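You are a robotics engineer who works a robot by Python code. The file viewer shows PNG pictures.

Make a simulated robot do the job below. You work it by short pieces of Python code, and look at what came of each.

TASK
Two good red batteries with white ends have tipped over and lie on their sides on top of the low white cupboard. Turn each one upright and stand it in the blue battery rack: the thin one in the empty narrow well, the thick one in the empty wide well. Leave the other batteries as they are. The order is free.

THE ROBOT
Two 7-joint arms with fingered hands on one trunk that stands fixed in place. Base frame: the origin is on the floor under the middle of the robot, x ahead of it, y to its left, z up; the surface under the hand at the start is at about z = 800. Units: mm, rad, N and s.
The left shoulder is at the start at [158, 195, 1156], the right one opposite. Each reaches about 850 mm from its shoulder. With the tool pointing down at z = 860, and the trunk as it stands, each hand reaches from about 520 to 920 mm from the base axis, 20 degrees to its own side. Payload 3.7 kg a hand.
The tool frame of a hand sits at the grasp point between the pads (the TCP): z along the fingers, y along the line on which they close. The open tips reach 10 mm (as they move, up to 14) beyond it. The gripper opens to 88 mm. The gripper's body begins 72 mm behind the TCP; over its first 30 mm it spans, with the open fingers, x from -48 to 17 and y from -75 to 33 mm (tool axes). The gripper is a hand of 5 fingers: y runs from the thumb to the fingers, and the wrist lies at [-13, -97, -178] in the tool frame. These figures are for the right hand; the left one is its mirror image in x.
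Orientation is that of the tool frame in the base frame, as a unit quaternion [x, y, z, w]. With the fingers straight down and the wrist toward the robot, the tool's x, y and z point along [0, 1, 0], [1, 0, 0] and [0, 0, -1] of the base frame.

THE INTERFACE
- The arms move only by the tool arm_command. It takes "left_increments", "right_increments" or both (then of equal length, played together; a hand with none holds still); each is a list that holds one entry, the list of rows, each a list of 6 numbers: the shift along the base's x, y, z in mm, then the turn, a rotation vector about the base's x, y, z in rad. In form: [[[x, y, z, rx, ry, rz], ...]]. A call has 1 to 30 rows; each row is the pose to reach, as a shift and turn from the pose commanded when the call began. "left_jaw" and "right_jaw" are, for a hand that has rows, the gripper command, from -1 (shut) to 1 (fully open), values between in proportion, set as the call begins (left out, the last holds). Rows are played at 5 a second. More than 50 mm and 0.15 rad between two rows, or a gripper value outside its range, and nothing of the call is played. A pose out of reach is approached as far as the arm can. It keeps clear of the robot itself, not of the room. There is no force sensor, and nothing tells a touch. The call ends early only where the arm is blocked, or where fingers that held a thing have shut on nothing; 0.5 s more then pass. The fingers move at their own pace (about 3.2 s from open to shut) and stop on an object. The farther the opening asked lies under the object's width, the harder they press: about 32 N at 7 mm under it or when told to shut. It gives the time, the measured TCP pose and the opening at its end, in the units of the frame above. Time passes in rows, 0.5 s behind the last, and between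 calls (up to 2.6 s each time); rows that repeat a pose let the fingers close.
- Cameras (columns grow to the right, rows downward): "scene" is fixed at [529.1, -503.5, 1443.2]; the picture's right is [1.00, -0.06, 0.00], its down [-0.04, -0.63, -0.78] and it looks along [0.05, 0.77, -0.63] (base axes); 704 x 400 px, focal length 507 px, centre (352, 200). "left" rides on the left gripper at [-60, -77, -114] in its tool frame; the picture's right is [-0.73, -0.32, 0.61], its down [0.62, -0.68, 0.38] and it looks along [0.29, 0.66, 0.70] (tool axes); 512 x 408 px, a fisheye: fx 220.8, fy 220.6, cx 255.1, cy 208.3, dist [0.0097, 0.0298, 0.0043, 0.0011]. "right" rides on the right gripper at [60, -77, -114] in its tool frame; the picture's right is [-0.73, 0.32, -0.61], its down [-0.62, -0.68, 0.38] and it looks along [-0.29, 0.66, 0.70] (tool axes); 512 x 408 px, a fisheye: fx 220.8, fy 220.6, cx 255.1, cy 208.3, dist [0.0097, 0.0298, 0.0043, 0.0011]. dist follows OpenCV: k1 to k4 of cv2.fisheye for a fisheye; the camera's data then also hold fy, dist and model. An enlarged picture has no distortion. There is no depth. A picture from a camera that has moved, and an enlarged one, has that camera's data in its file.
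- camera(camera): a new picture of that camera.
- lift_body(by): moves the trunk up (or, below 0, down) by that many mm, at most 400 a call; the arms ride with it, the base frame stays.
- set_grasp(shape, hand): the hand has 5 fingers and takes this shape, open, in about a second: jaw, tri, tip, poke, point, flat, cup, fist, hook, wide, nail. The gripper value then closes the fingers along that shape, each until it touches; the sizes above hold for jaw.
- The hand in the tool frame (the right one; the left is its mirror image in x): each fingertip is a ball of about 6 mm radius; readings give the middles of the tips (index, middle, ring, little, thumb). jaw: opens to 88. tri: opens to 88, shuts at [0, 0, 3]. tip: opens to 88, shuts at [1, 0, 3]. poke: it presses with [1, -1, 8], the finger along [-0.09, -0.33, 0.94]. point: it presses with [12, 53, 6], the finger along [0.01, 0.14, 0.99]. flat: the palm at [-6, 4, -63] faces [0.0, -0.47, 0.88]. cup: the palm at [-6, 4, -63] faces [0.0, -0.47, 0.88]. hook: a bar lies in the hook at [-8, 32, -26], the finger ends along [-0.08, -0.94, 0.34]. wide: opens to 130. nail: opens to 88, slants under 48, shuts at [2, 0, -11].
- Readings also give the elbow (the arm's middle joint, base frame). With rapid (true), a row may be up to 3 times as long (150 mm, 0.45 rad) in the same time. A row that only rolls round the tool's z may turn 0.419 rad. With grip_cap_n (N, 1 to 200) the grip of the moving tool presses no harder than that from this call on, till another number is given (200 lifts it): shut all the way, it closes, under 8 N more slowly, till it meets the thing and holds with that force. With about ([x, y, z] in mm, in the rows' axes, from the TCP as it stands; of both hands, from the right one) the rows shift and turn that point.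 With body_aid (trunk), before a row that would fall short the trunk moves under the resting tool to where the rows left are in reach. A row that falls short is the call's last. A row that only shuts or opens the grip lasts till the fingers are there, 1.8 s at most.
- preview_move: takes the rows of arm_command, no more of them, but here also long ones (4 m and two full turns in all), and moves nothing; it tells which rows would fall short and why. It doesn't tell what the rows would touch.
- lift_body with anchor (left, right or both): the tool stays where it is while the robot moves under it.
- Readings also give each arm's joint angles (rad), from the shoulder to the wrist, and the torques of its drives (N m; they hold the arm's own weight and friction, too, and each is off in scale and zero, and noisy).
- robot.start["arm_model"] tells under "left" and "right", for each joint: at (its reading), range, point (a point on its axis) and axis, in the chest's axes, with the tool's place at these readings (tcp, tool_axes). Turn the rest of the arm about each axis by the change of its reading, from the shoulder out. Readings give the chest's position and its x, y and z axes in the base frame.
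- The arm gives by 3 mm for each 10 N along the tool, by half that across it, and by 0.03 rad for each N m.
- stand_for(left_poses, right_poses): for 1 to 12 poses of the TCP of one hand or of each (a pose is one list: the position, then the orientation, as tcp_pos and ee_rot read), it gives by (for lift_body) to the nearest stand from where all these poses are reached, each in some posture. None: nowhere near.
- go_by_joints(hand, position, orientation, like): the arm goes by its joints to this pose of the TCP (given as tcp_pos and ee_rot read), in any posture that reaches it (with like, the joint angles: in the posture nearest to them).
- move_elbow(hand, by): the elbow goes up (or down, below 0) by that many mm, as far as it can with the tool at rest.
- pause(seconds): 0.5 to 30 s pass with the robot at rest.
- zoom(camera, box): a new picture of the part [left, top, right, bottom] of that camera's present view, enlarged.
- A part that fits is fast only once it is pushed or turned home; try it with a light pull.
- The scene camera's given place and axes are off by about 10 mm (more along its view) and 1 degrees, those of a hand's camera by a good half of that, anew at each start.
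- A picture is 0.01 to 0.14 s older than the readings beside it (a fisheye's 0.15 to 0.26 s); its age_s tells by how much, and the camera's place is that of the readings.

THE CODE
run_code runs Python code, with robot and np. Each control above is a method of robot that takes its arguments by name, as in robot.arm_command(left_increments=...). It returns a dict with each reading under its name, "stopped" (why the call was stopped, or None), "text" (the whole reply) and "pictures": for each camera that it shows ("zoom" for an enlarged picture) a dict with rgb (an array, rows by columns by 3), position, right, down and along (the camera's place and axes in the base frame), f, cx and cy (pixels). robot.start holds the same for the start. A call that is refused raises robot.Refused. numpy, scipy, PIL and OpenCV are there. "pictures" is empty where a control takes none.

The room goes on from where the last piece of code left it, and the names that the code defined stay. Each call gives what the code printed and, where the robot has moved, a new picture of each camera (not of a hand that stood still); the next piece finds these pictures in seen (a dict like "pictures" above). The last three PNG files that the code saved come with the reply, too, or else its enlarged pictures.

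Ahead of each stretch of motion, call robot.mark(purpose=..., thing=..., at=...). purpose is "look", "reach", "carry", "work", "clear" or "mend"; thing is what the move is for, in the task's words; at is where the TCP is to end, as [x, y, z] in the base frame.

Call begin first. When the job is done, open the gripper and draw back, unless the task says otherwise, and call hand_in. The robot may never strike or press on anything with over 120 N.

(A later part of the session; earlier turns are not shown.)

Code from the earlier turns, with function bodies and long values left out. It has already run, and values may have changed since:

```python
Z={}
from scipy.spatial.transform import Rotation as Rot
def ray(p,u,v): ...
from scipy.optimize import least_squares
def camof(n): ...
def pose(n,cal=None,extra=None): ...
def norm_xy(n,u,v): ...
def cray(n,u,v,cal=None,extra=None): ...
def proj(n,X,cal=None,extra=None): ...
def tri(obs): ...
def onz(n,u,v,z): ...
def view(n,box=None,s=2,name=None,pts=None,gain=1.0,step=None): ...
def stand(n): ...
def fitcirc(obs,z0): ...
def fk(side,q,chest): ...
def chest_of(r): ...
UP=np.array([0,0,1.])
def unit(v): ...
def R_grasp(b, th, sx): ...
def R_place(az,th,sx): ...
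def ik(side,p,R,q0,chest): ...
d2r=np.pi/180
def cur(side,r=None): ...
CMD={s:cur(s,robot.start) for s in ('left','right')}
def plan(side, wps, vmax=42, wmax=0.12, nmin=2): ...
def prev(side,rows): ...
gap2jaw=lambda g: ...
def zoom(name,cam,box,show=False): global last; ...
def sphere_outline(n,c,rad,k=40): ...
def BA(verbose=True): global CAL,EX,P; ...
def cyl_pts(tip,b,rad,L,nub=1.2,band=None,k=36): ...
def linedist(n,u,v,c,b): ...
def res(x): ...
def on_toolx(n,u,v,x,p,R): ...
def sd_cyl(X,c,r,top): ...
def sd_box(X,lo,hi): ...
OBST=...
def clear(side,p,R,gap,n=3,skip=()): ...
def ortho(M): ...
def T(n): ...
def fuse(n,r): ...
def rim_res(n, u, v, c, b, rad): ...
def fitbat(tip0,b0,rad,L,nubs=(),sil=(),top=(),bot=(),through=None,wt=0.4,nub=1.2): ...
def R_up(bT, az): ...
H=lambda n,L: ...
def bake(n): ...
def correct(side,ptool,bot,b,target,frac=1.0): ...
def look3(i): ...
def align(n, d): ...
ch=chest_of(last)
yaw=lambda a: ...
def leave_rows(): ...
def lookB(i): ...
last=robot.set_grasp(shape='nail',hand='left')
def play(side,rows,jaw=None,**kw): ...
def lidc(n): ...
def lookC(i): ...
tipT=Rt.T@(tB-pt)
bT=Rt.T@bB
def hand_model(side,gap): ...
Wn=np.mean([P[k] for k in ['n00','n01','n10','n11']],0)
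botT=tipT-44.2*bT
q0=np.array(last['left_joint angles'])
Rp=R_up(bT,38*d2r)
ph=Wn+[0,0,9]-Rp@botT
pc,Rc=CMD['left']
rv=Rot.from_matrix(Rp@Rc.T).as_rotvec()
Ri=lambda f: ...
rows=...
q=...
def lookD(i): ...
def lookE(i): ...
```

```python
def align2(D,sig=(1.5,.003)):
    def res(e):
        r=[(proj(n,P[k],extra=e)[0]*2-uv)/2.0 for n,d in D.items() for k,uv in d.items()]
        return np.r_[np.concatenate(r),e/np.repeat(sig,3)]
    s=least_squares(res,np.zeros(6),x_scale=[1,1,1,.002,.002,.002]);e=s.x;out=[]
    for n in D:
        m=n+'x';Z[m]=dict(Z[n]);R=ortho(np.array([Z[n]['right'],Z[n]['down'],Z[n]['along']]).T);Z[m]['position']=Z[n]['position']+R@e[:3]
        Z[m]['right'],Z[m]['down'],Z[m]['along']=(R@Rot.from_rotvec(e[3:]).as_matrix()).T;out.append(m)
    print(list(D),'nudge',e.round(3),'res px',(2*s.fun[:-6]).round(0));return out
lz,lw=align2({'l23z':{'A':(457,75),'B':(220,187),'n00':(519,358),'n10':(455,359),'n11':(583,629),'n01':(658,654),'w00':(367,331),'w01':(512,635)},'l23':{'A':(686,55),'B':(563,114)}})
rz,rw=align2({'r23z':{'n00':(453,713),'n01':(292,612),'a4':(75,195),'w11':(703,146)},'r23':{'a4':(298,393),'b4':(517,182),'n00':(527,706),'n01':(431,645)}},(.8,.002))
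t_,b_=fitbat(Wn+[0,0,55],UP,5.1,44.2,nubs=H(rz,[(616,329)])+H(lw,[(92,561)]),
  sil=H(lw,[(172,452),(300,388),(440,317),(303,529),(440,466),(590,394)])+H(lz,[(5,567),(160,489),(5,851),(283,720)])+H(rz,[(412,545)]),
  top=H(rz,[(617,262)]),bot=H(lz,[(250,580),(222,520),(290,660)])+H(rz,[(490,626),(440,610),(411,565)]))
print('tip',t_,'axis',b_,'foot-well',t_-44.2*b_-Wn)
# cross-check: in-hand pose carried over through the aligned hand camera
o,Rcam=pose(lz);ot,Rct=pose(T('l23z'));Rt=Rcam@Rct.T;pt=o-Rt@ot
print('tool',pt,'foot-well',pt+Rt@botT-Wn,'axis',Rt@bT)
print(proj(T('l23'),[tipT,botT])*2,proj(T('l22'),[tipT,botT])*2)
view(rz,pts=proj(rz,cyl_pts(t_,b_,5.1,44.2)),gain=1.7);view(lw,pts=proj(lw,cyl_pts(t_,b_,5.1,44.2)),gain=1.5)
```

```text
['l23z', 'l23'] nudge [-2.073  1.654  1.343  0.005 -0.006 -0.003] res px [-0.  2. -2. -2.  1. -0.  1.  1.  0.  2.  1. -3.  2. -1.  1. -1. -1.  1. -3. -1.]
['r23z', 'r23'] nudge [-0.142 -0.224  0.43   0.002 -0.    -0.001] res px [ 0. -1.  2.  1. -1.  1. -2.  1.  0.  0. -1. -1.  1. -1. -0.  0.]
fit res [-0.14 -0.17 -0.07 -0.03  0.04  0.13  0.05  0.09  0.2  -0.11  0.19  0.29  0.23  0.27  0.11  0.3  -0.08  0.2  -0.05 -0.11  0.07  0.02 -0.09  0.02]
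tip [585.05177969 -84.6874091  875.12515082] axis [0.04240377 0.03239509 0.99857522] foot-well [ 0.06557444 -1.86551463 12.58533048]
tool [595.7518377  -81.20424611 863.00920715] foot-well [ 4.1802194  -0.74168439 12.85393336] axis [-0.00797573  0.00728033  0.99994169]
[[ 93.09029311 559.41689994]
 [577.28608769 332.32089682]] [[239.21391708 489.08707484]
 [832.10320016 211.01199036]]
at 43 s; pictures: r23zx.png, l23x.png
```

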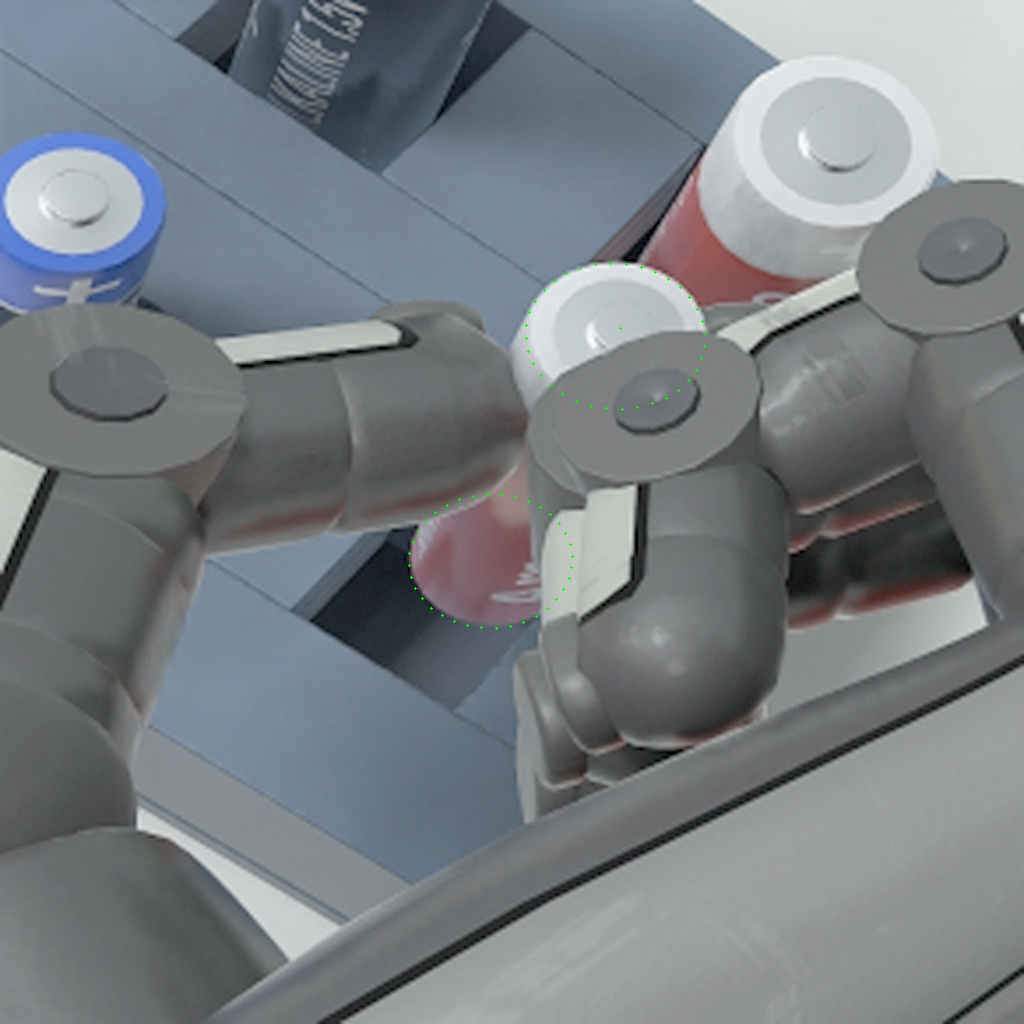

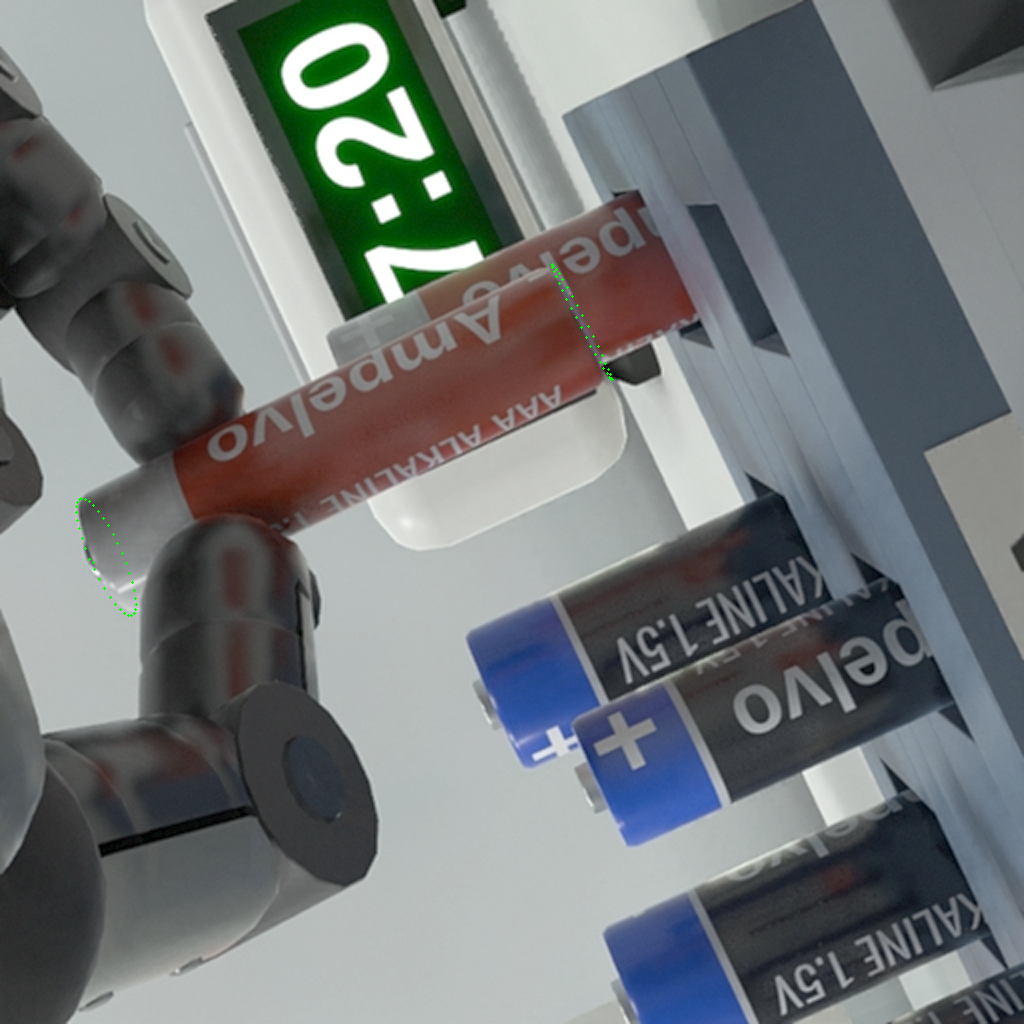

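```python
D=np.array([1.2,2.0,-9.0])
play('left',[np.r_[D*f,0,0,0] for f in (.3,.72,1)])
lookE(24)
```

```text
rows 3 t 43.6 stopped None tcp [593.9 -79.2 850.7] err [ 0.9 -0.5  0.6] [-0.0026 -0.0051  0.0034] gap 6.2
 tips [[-3.3, 8.1, -9.9], [6.4, -2.8, -45.0], [21.0, -4.6, -50.3], [30.7, -6.5, -56.0], [-2.4, -12.3, -11.9]] 
 q [1.187, 0.126, -1.555, 1.777, -0.471, -1.623, 0.199] tq [10.24, -3.32, 5.37, 4.69, -0.28, -0.1, -0.02] elbow [402.2, 208.6, 927.0] chest [139.3, -0.3, 1163.2]
l24z [447.5 -97.1 835.2] 1608.2
r24z [ 471.2 -101.6 1147.4] 1910.0
at 44 s; pictures: scene, left, l24z.png, r24z.png
```

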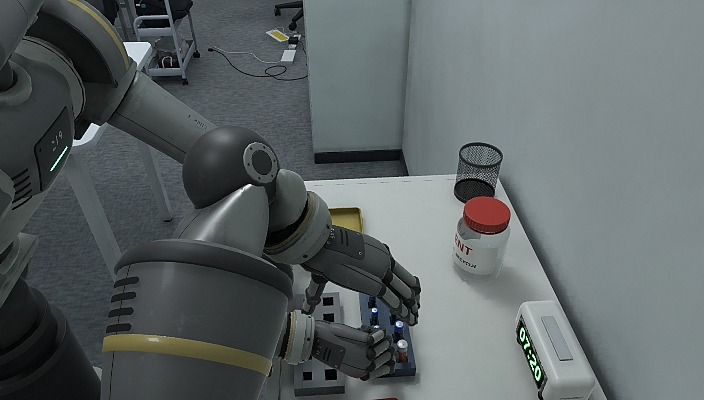

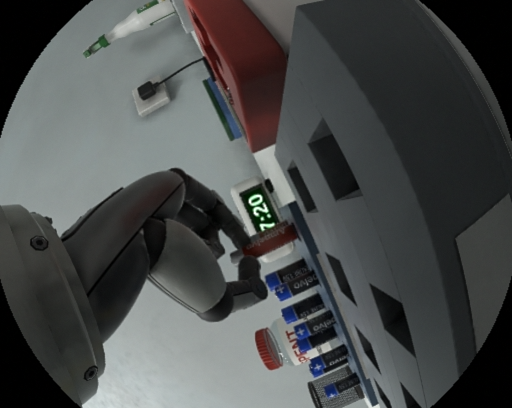

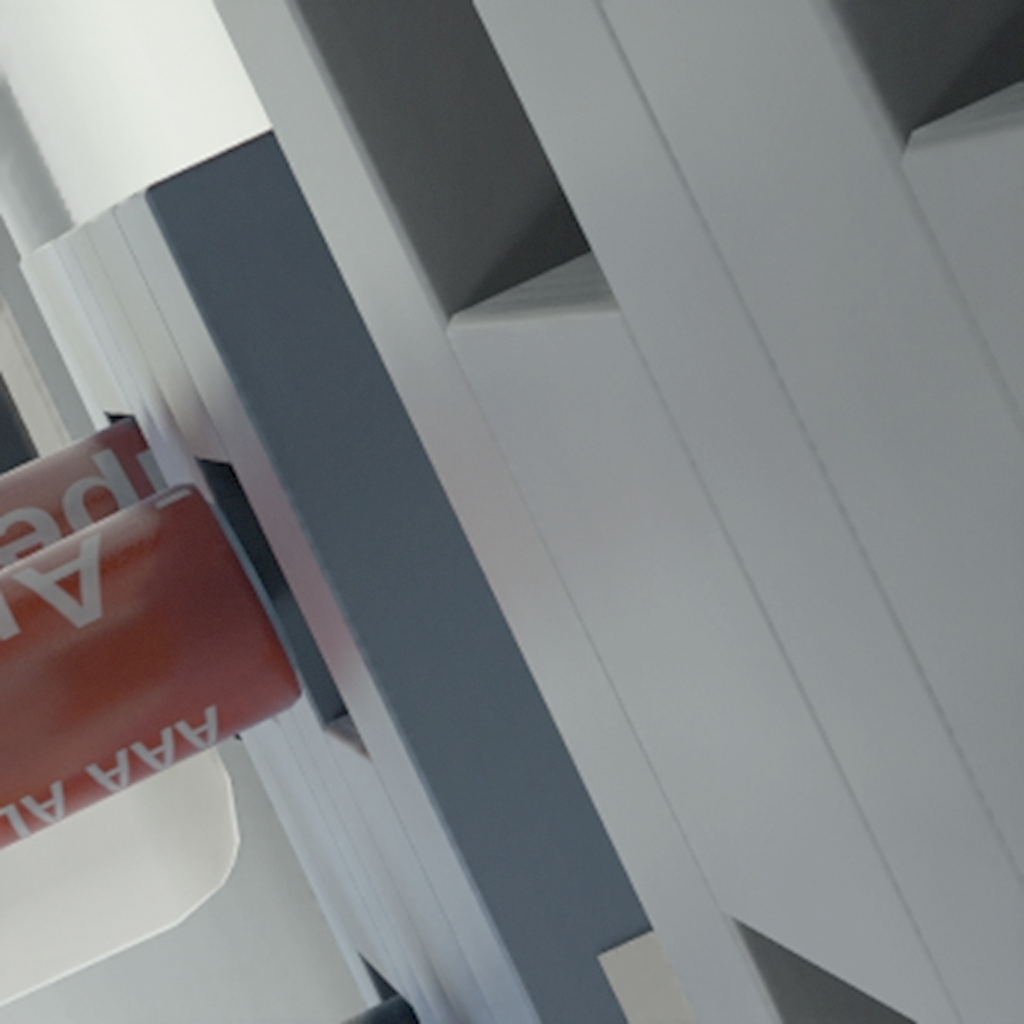

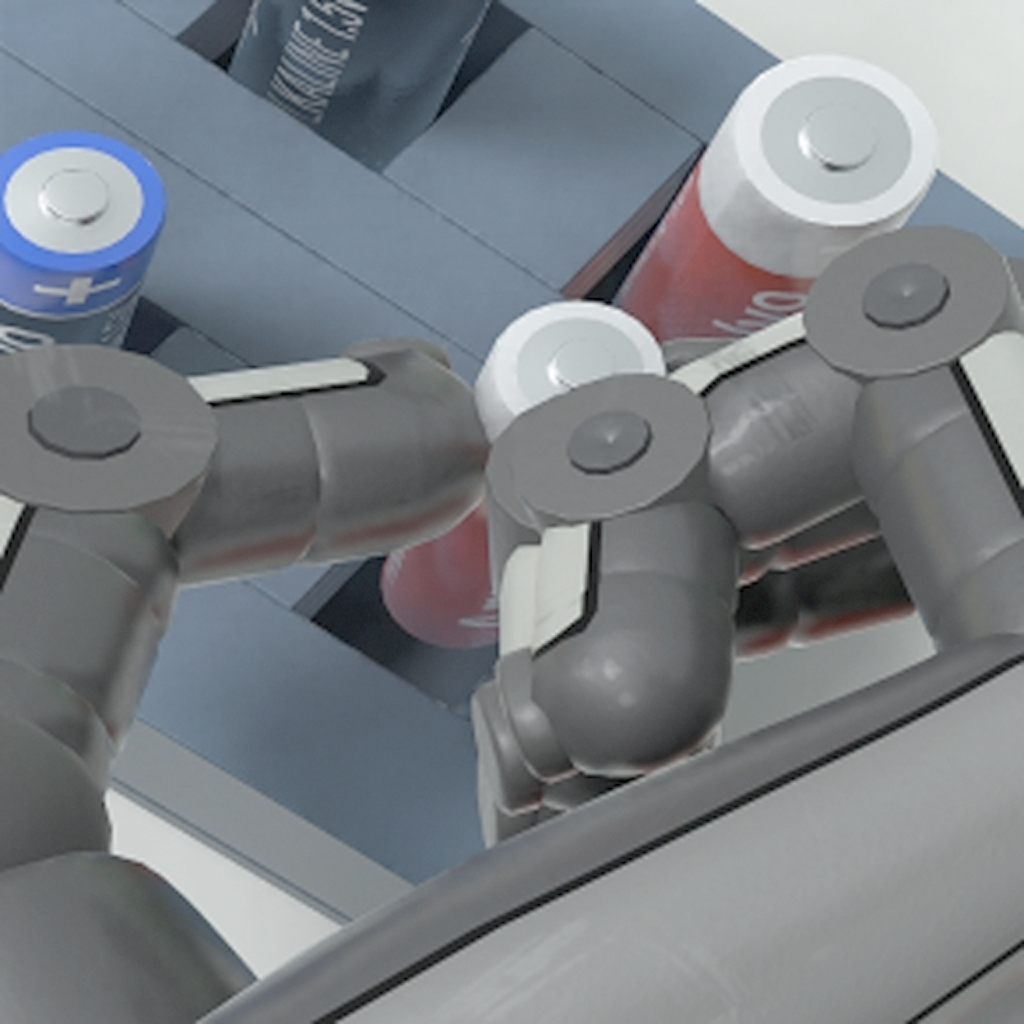

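```python
lz,=align2({'l24z':{'A':(145,190),'B':(20,262),'n00':(232,462),'n10':(195,457),'n11':(323,727),'n01':(371,760),'w00':(135,416)}})
rz,=align2({'r24z':{'n00':(453,712),'n01':(292,611),'a4':(75,194),'w11':(703,145),'w01':(560,293)}},(.8,.002))
for L in (44.2,):
  t_,b_=fitbat(Wn+[2,1,46],unit([.04,.03,1]),5.1,L,nubs=H(rz,[(577,366)]),
  sil=H(lz,[(5,567),(160,490),(5,845),(275,718)])+H(rz,[(383,570)]),
  top=H(rz,[(578,302)]),bot=H(lz,[(250,580),(220,520),(291,660)])+H(rz,[(460,648),(408,632),(381,590)]))
  print('tip',t_,'axis',b_,'foot-well',t_-L*b_-Wn)
print('cam',pose(lz)[0])
view(rz,pts=np.r_[proj(rz,cyl_pts(t_,b_,5.1,44.2)),proj(rz,[P[k] for k in ['n00','n01','n10','n11']])],gain=1.7)
```

```text
['l24z'] nudge [-0.598 -0.927  1.561  0.006 -0.003 -0.002] res px [-1.  2. -2. -2.  2.  1. -0. -0. -1.  1.  1. -3.  1.  0.]
['r24z'] nudge [-0.142 -0.258  0.538  0.001  0.    -0.001] res px [ 0. -2.  1.  0. -1.  0. -3.  0.  2.  1.]
fit res [-0.   -0.08 -0.01  0.17  0.14 -0.03  0.23 -0.02  0.1  -0.04  0.06 -0.01 -0.04 -0.05  0.13]
tip [585.97410237 -83.64153906 863.39876331] axis [0.03745819 0.03501805 0.99868444] foot-well [ 1.20649166 -0.93557941  0.85411543]
cam [ 447.72018031 -100.19919953  832.57878712]
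at 44 s; pictures: r24zx.png
```

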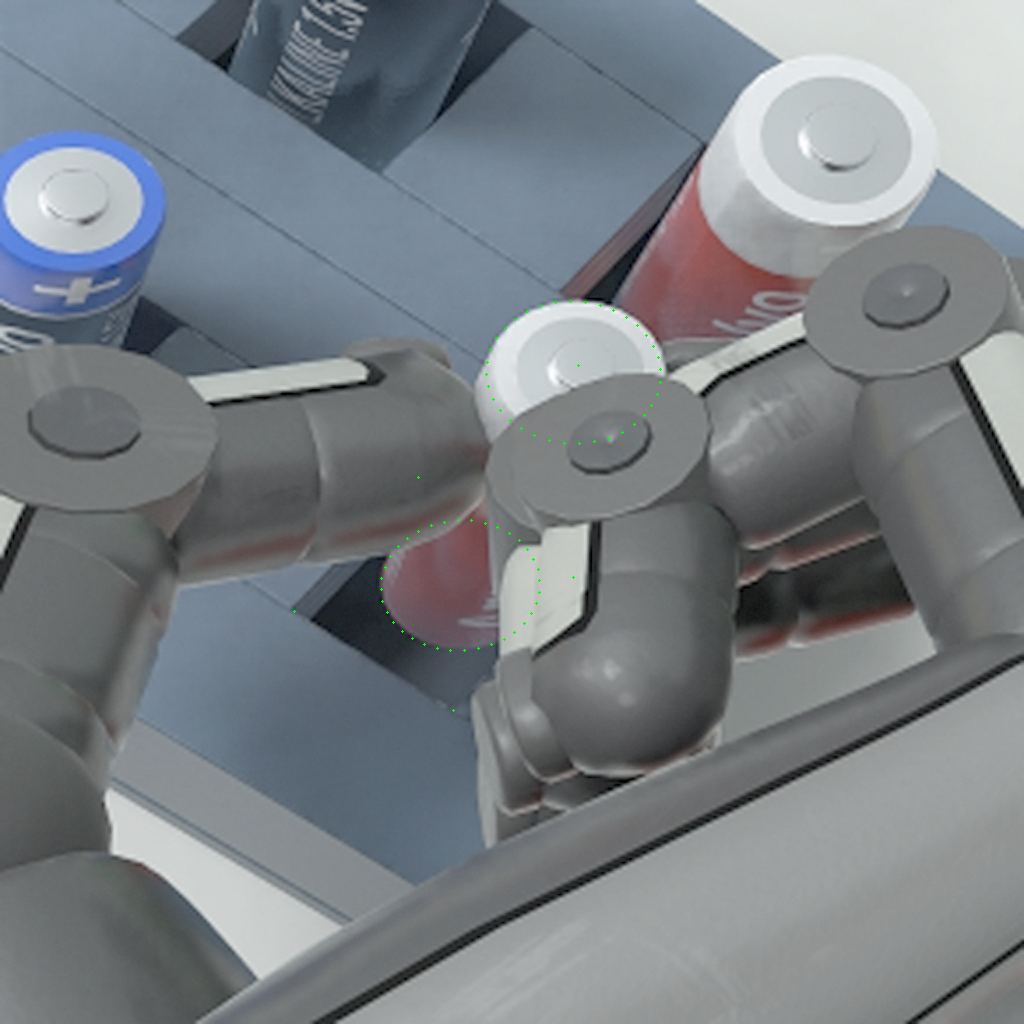

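```python
play('left',[[-1.2,1.0,0,0,0,0]])
lookE(25)
```

```text
rows 1 t 44.0 stopped None tcp [592.7 -76.6 852.4] err [0.9 1.1 2.3] [-0.0047 -0.0041  0.0027] gap 6.2
 tips [[-3.3, 8.1, -9.9], [6.4, -2.8, -45.0], [21.0, -4.6, -50.3], [30.7, -6.5, -56.0], [-2.4, -12.3, -11.9]] 
 q [1.185, 0.127, -1.555, 1.785, -0.471, -1.627, 0.197] tq [10.33, -3.51, 5.06, 4.61, -0.6, -0.12, -0.09] elbow [401.4, 209.2, 923.4] chest [139.5, -0.2, 1163.1]
l25z [445.2 -97.4 836.1] 1608.2
r25z [ 471.5 -101.6 1146.9] 1910.0
at 44 s; pictures: scene, l25z.png, r25z.png
```

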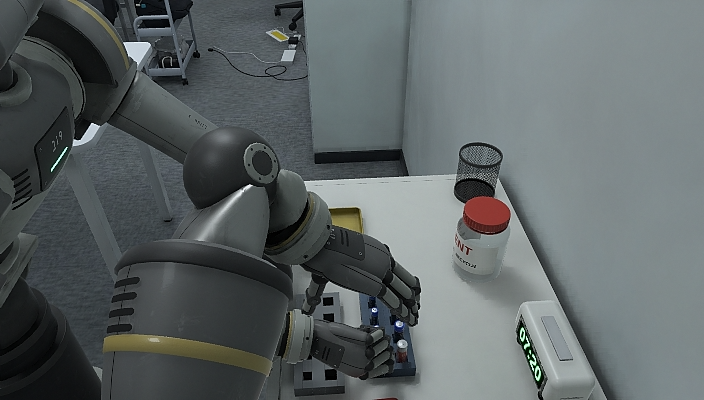

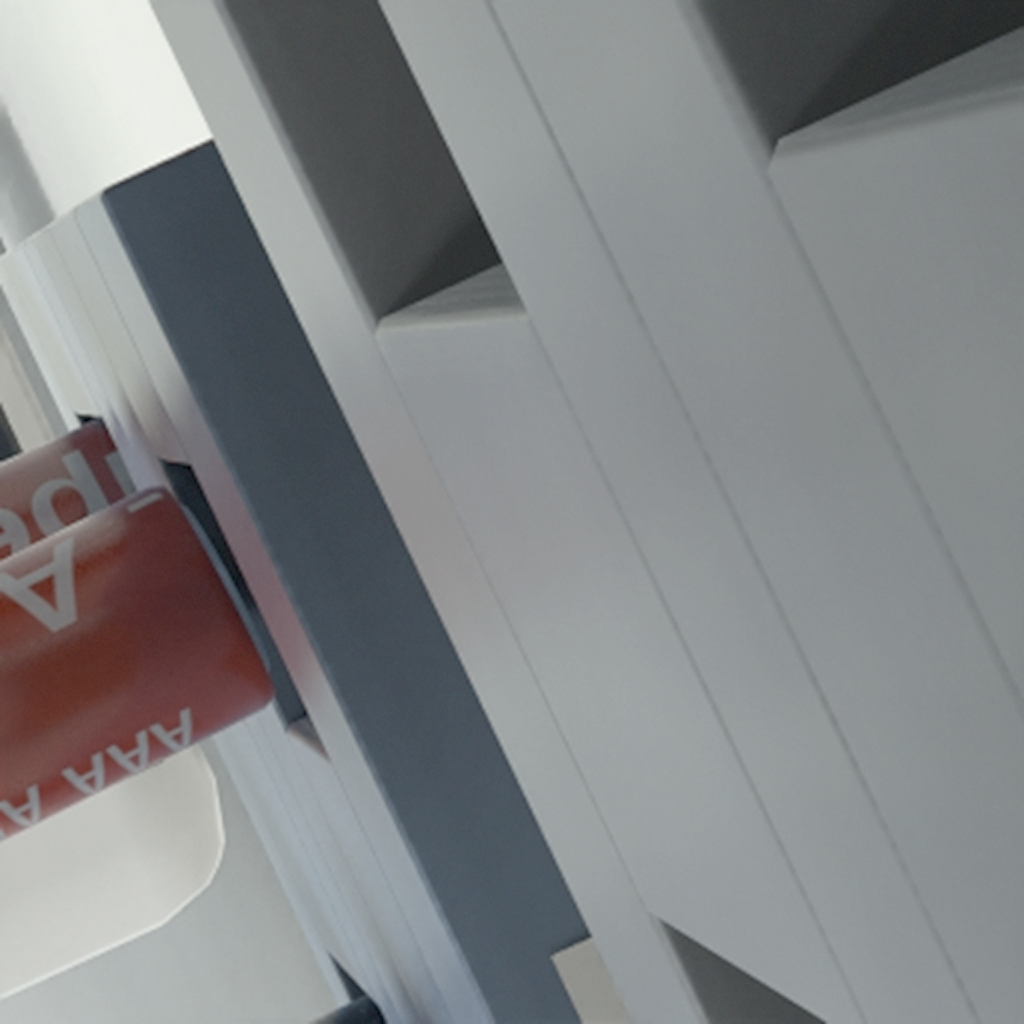

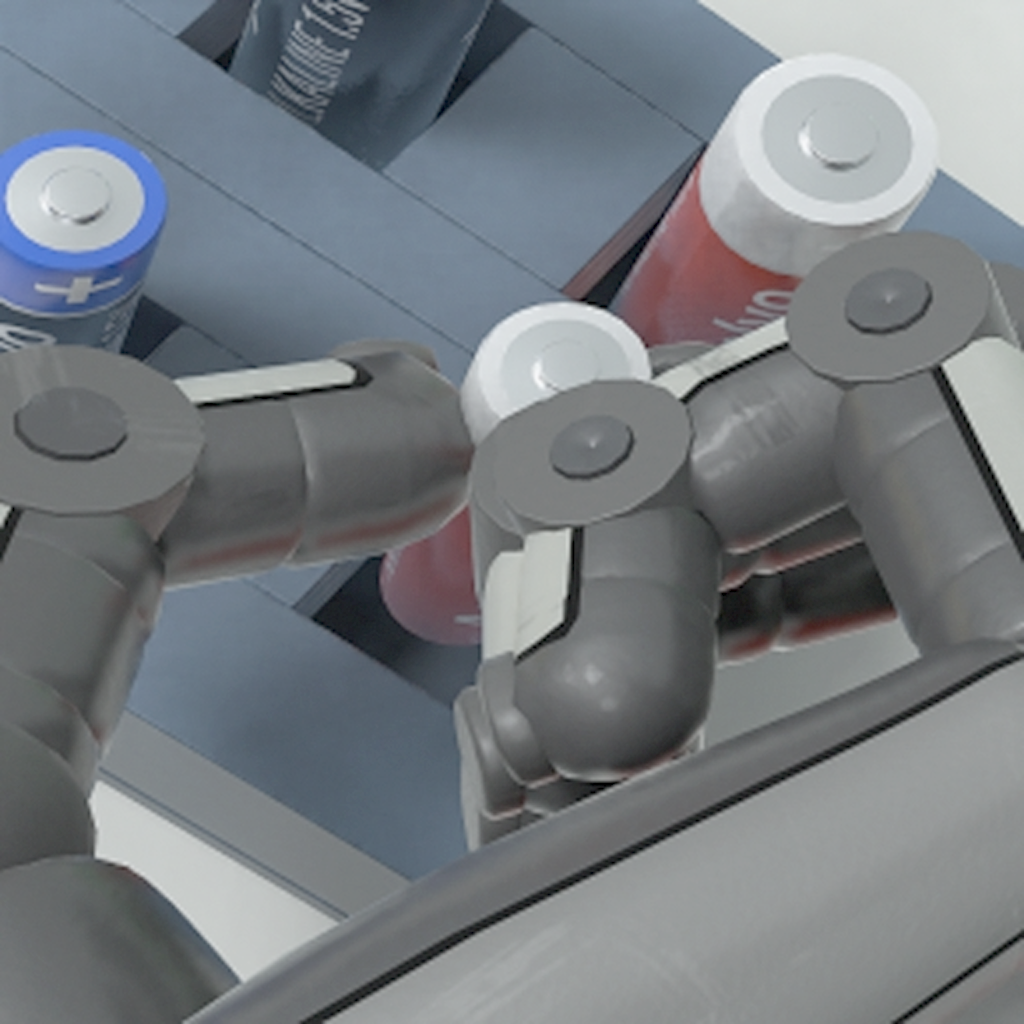

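```python
lz,=align2({'l25z':{'A':(103,193),'n00':(191,465),'n10':(157,459),'n11':(285,731),'n01':(331,764),'w00':(102,418)}})
rz,=align2({'r25z':{'n00':(454,711),'n01':(293,610),'a4':(77,193),'w11':(704,143),'w01':(561,292)}},(.8,.002))
t_,b_=fitbat(Wn+[2,1,46],unit([.04,.03,1]),5.1,44.2,nubs=H(rz,[(563,368)]),
  sil=H(lz,[(5,556),(135,493),(5,835),(250,719)])+H(rz,[(381,567)]),
  top=H(rz,[(563,303)]),bot=H(lz,[(222,583),(192,523),(263,663)])+H(rz,[(456,646),(405,630),(379,588)]))
print('tip',t_,'axis',b_,'foot-well',t_-44.2*b_-Wn)
zoom('l25','left',[222,190,342,310]);fuse('l25',last);view('l25',gain=1.5)
zoom('s25','scene',[340,320,425,382]);view('s25',gain=1.5)
```

```text
['l25z'] nudge [ 1.388 -2.856  3.901  0.003 -0.001 -0.002] res px [-2.  1.  3.  1.  0. -0. -1.  0.  1. -3. -1. -0.]
['r25z'] nudge [-0.15  -0.305  0.275  0.001  0.001 -0.001] res px [ 1. -2.  2.  0. -2.  0. -2.  1.  2.  1.]
fit res [-0.01 -0.09 -0.01  0.23  0.09 -0.15  0.18  0.06  0.12 -0.05  0.09 -0.02 -0.07 -0.04  0.14]
tip [585.3911173  -83.05023838 863.03038163] axis [0.02313949 0.04388564 0.99876855] foot-well [ 1.25639347 -0.73622619  0.48201633]
l25 [445.2 -97.4 836.1] 840.6
s25 [ 529.1 -503.5 1443.2] 3270.2
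at 44 s; pictures: l25.png, s25.png
```

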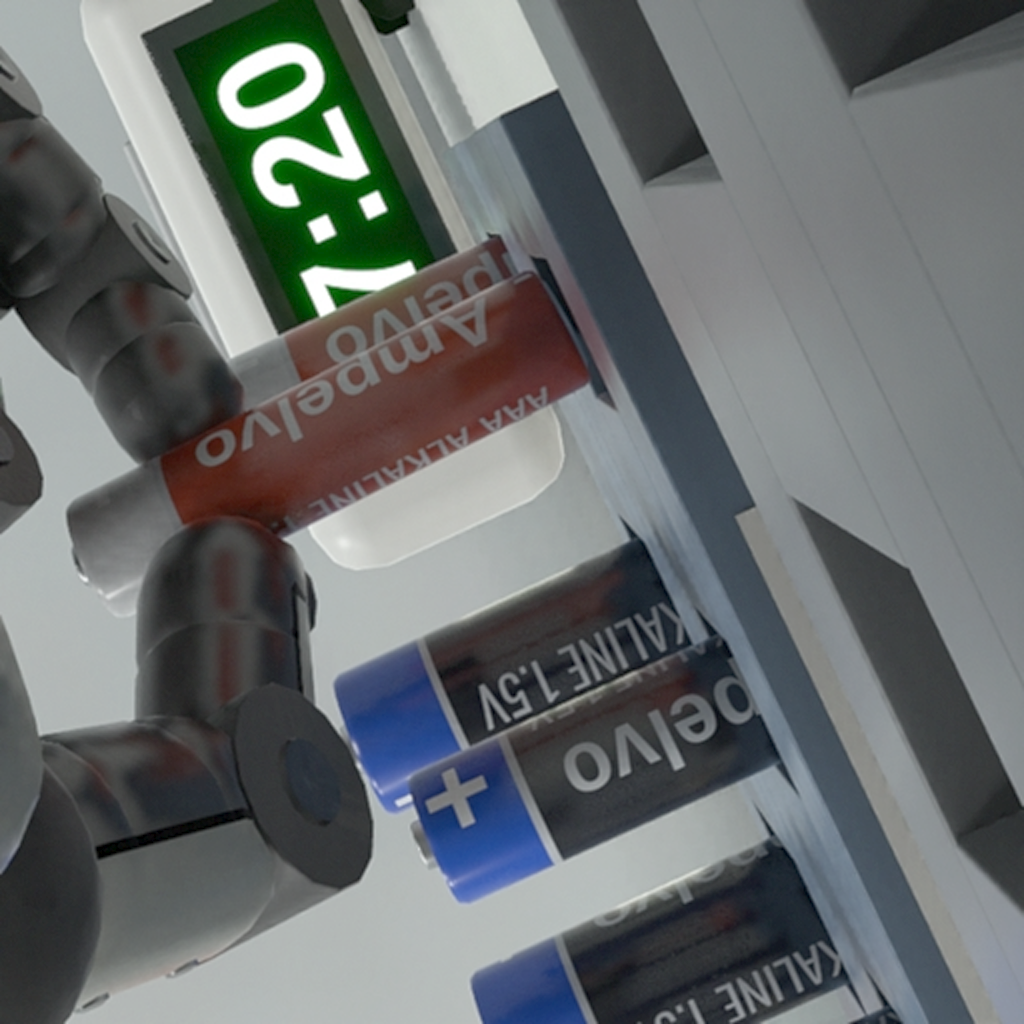

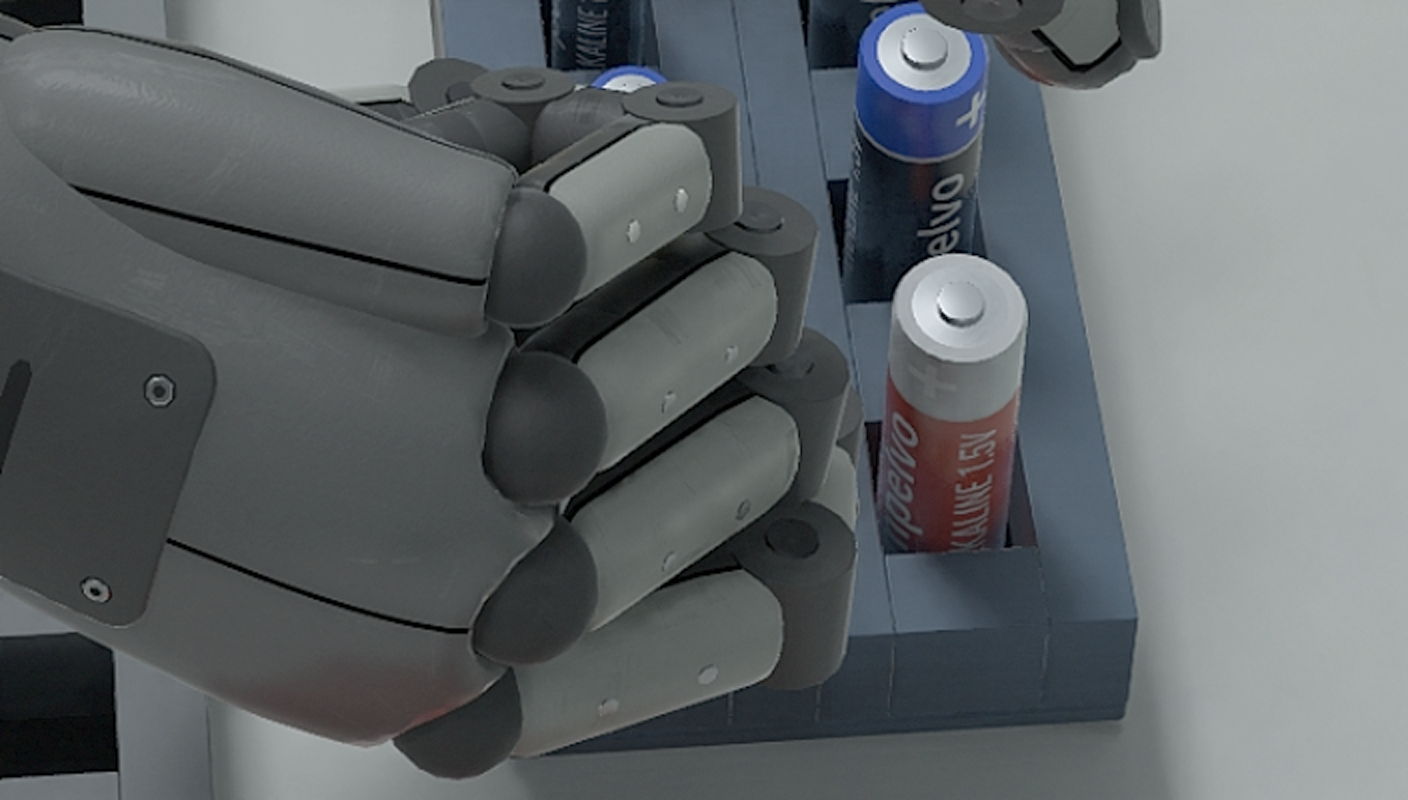

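```python
robot.mark(purpose='mend',thing='thin red battery',at=(CMD['left'][0]+[-1,.4,2.8]).round(1).tolist())
play('left',[[-0.2,0.1,2.4,0,0,0],[-1.0,0.4,2.8,0,0,0]])
lookE(26)
```

```text
rows 2 t 44.7 stopped None tcp [592.5 -78.  854.3] err [ 1.7 -0.7  1.4] [-0.0019 -0.0019  0.0042] gap 6.2
 tips [[-3.3, 8.1, -9.9], [6.4, -2.8, -45.0], [21.0, -4.6, -50.3], [30.7, -6.5, -56.0], [-2.4, -12.3, -11.9]] 
 q [1.185, 0.129, -1.553, 1.792, -0.471, -1.634, 0.192] tq [11.25, -3.86, 5.73, 5.41, -0.81, -0.07, -0.12] elbow [401.4, 209.2, 923.4] chest [139.6, -0.3, 1163.1]
l26z [444.8 -96.8 838.6] 1608.2
r26z [ 471.4 -101.6 1147.3] 1910.0
at 45 s; pictures: scene, l26z.png, r26z.png
```

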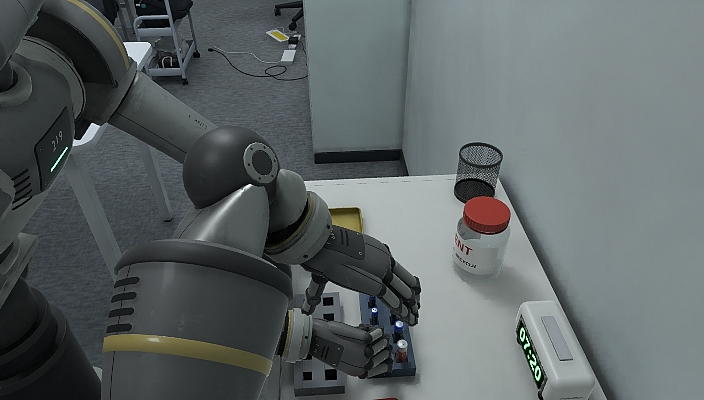

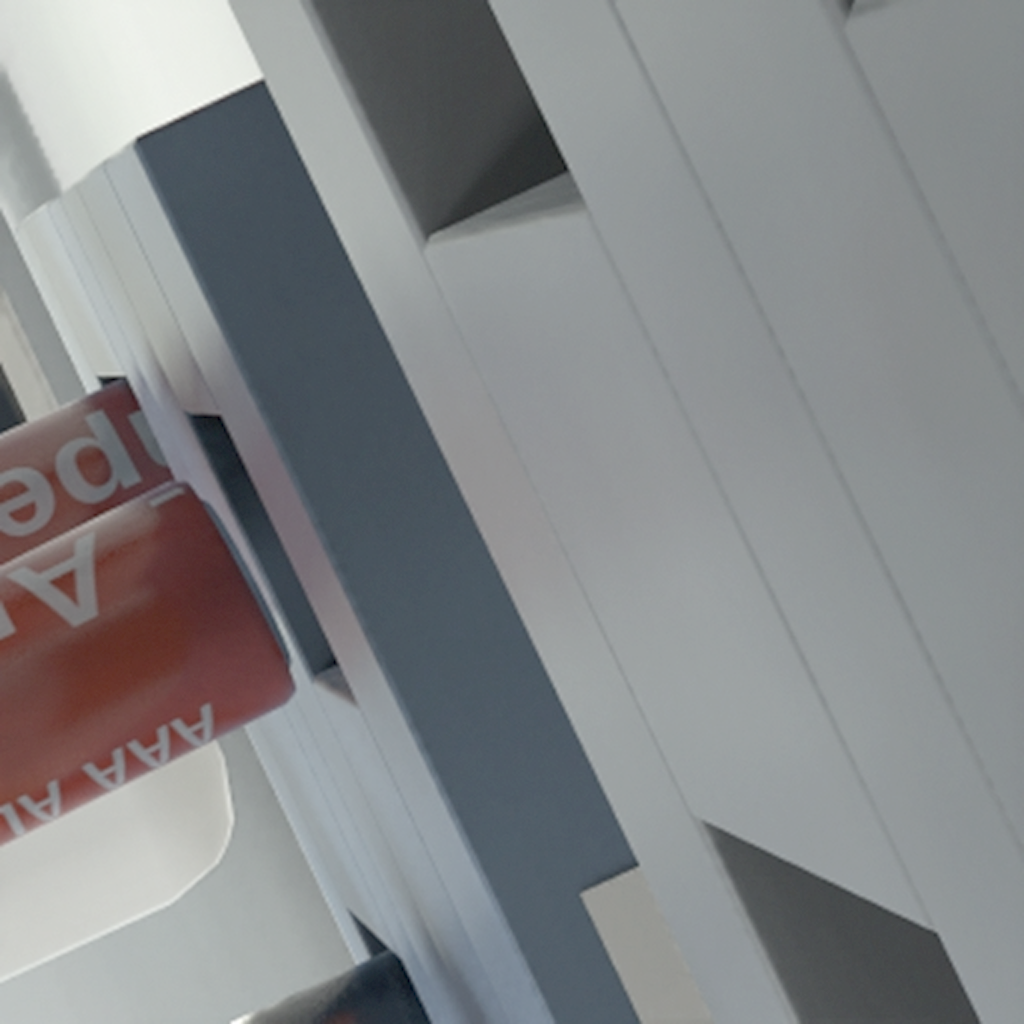

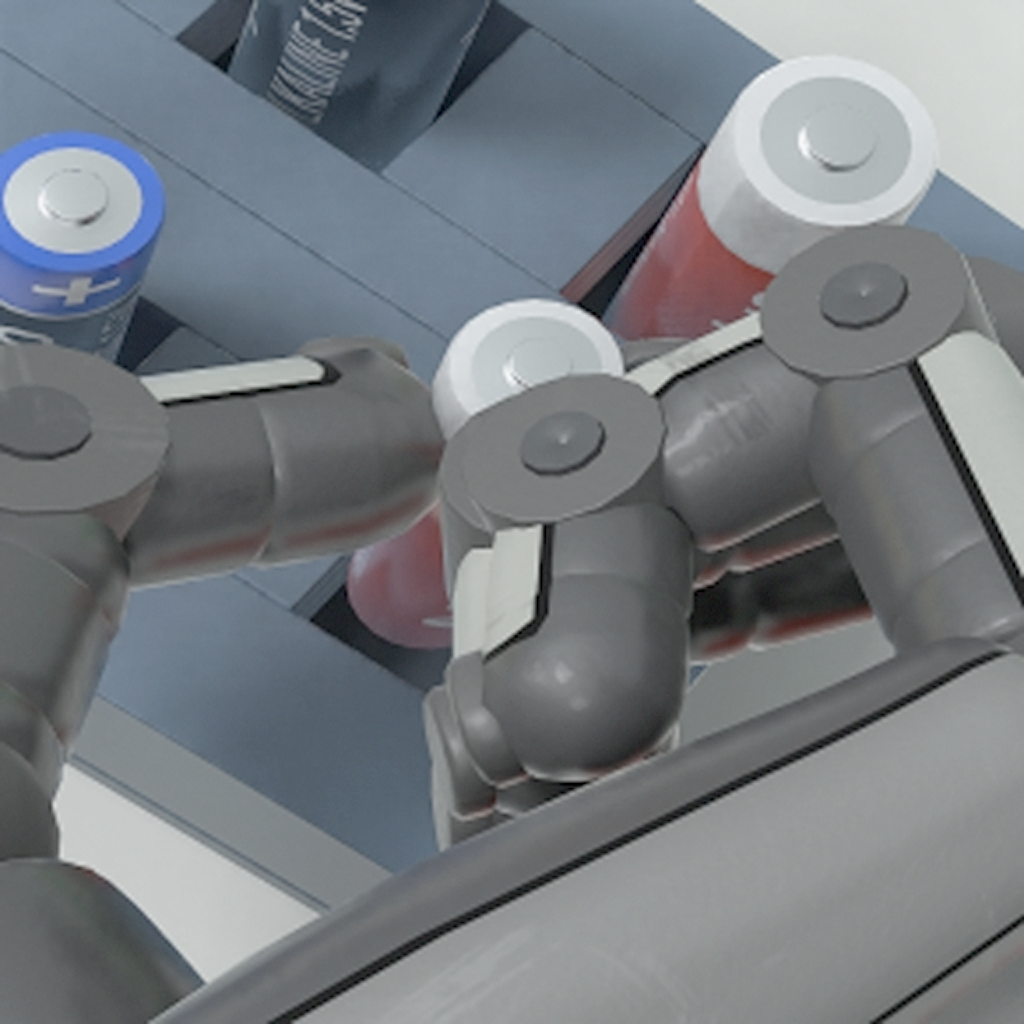

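```python
lz,=align2({'l26z':{'A':(135,141),'B':(15,221),'n00':(221,416),'n10':(185,412),'n11':(312,681),'n01':(360,711),'w00':(127,376)}})
rz,=align2({'r26z':{'n01':(292,611),'a4':(74,194),'w11':(702,145),'w01':(560,293)}},(.8,.002))
t_,b_=fitbat(Wn+[2,1,46],unit([.04,.03,1]),5.1,44.2,nubs=H(rz,[(534,364)]),
  sil=H(lz,[(5,562),(155,488),(5,842),(270,715)])+H(rz,[(350,568)]),
  top=H(rz,[(535,299)]),bot=H(lz,[(244,578),(214,518),(285,658)])+H(rz,[(425,648),(374,632),(348,590)]))
print('tip',t_,'axis',b_,'foot-well',t_-44.2*b_-Wn,pose(lz)[0])
```

```text
['l26z'] nudge [ 2.739 -1.848  2.955 -0.    -0.006 -0.003] res px [-1.  2. -4.  1.  3. -0.  1.  0. -1.  1.  0. -3.  1. -1.]
['r26z'] nudge [ 0.024 -0.19   0.261  0.001  0.    -0.001] res px [ 1. -1. -1.  0. -2. -0.  1.  1.]
fit res [ 0.   -0.09 -0.01  0.19  0.1  -0.08  0.17  0.03  0.11 -0.04  0.08 -0.02 -0.04 -0.03  0.11]
tip [584.23420642 -81.71258912 864.19042131] axis [0.0318622  0.04270542 0.99857951] foot-well [-0.28606115  0.65358844  1.65041133] [447.15861848 -98.99729076 832.93644111]
at 45 s; pictures: none, as the robot has not moved
```

```python
robot.mark(purpose='carry',thing='thin red battery',at=(CMD['left'][0]+[-.2,-.5,-15]).round(1).tolist())
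play('left',[[0,-0.2,-1.5,0,0,0],[0,-0.3,-3.6,0,0,0],[0,-0.35,-5.5,0,0,0]])
lookE(27)
zoom('l27','left',[222,190,342,310]);view('l27',gain=1.5)
```

```text
rows 3 t 45.8 stopped None tcp [592.5 -78.7 848.8] err [ 1.7 -1.1  1.4] [-0.0066 -0.0036  0.0011] gap 6.0
 tips [[-2.6, 6.5, -9.8], [6.4, -2.8, -45.0], [21.0, -4.6, -50.3], [30.7, -6.5, -56.0], [-1.8, -12.0, -12.1]] 
 q [1.18, 0.129, -1.559, 1.782, -0.478, -1.625, 0.201] tq [10.0, -4.9, 5.0, 4.38, -0.52, -0.03, -0.02] elbow [398.4, 207.3, 923.4] chest [139.6, -0.3, 1163.1]
l27z [444.1 -96.6 832.4] 1608.2
r27z [ 471.5 -101.6 1147. ] 1910.0
l27 [444.1 -96.6 832.4] 840.6
at 46 s; pictures: scene, left, l27z.png, r27z.png, l27.png
```

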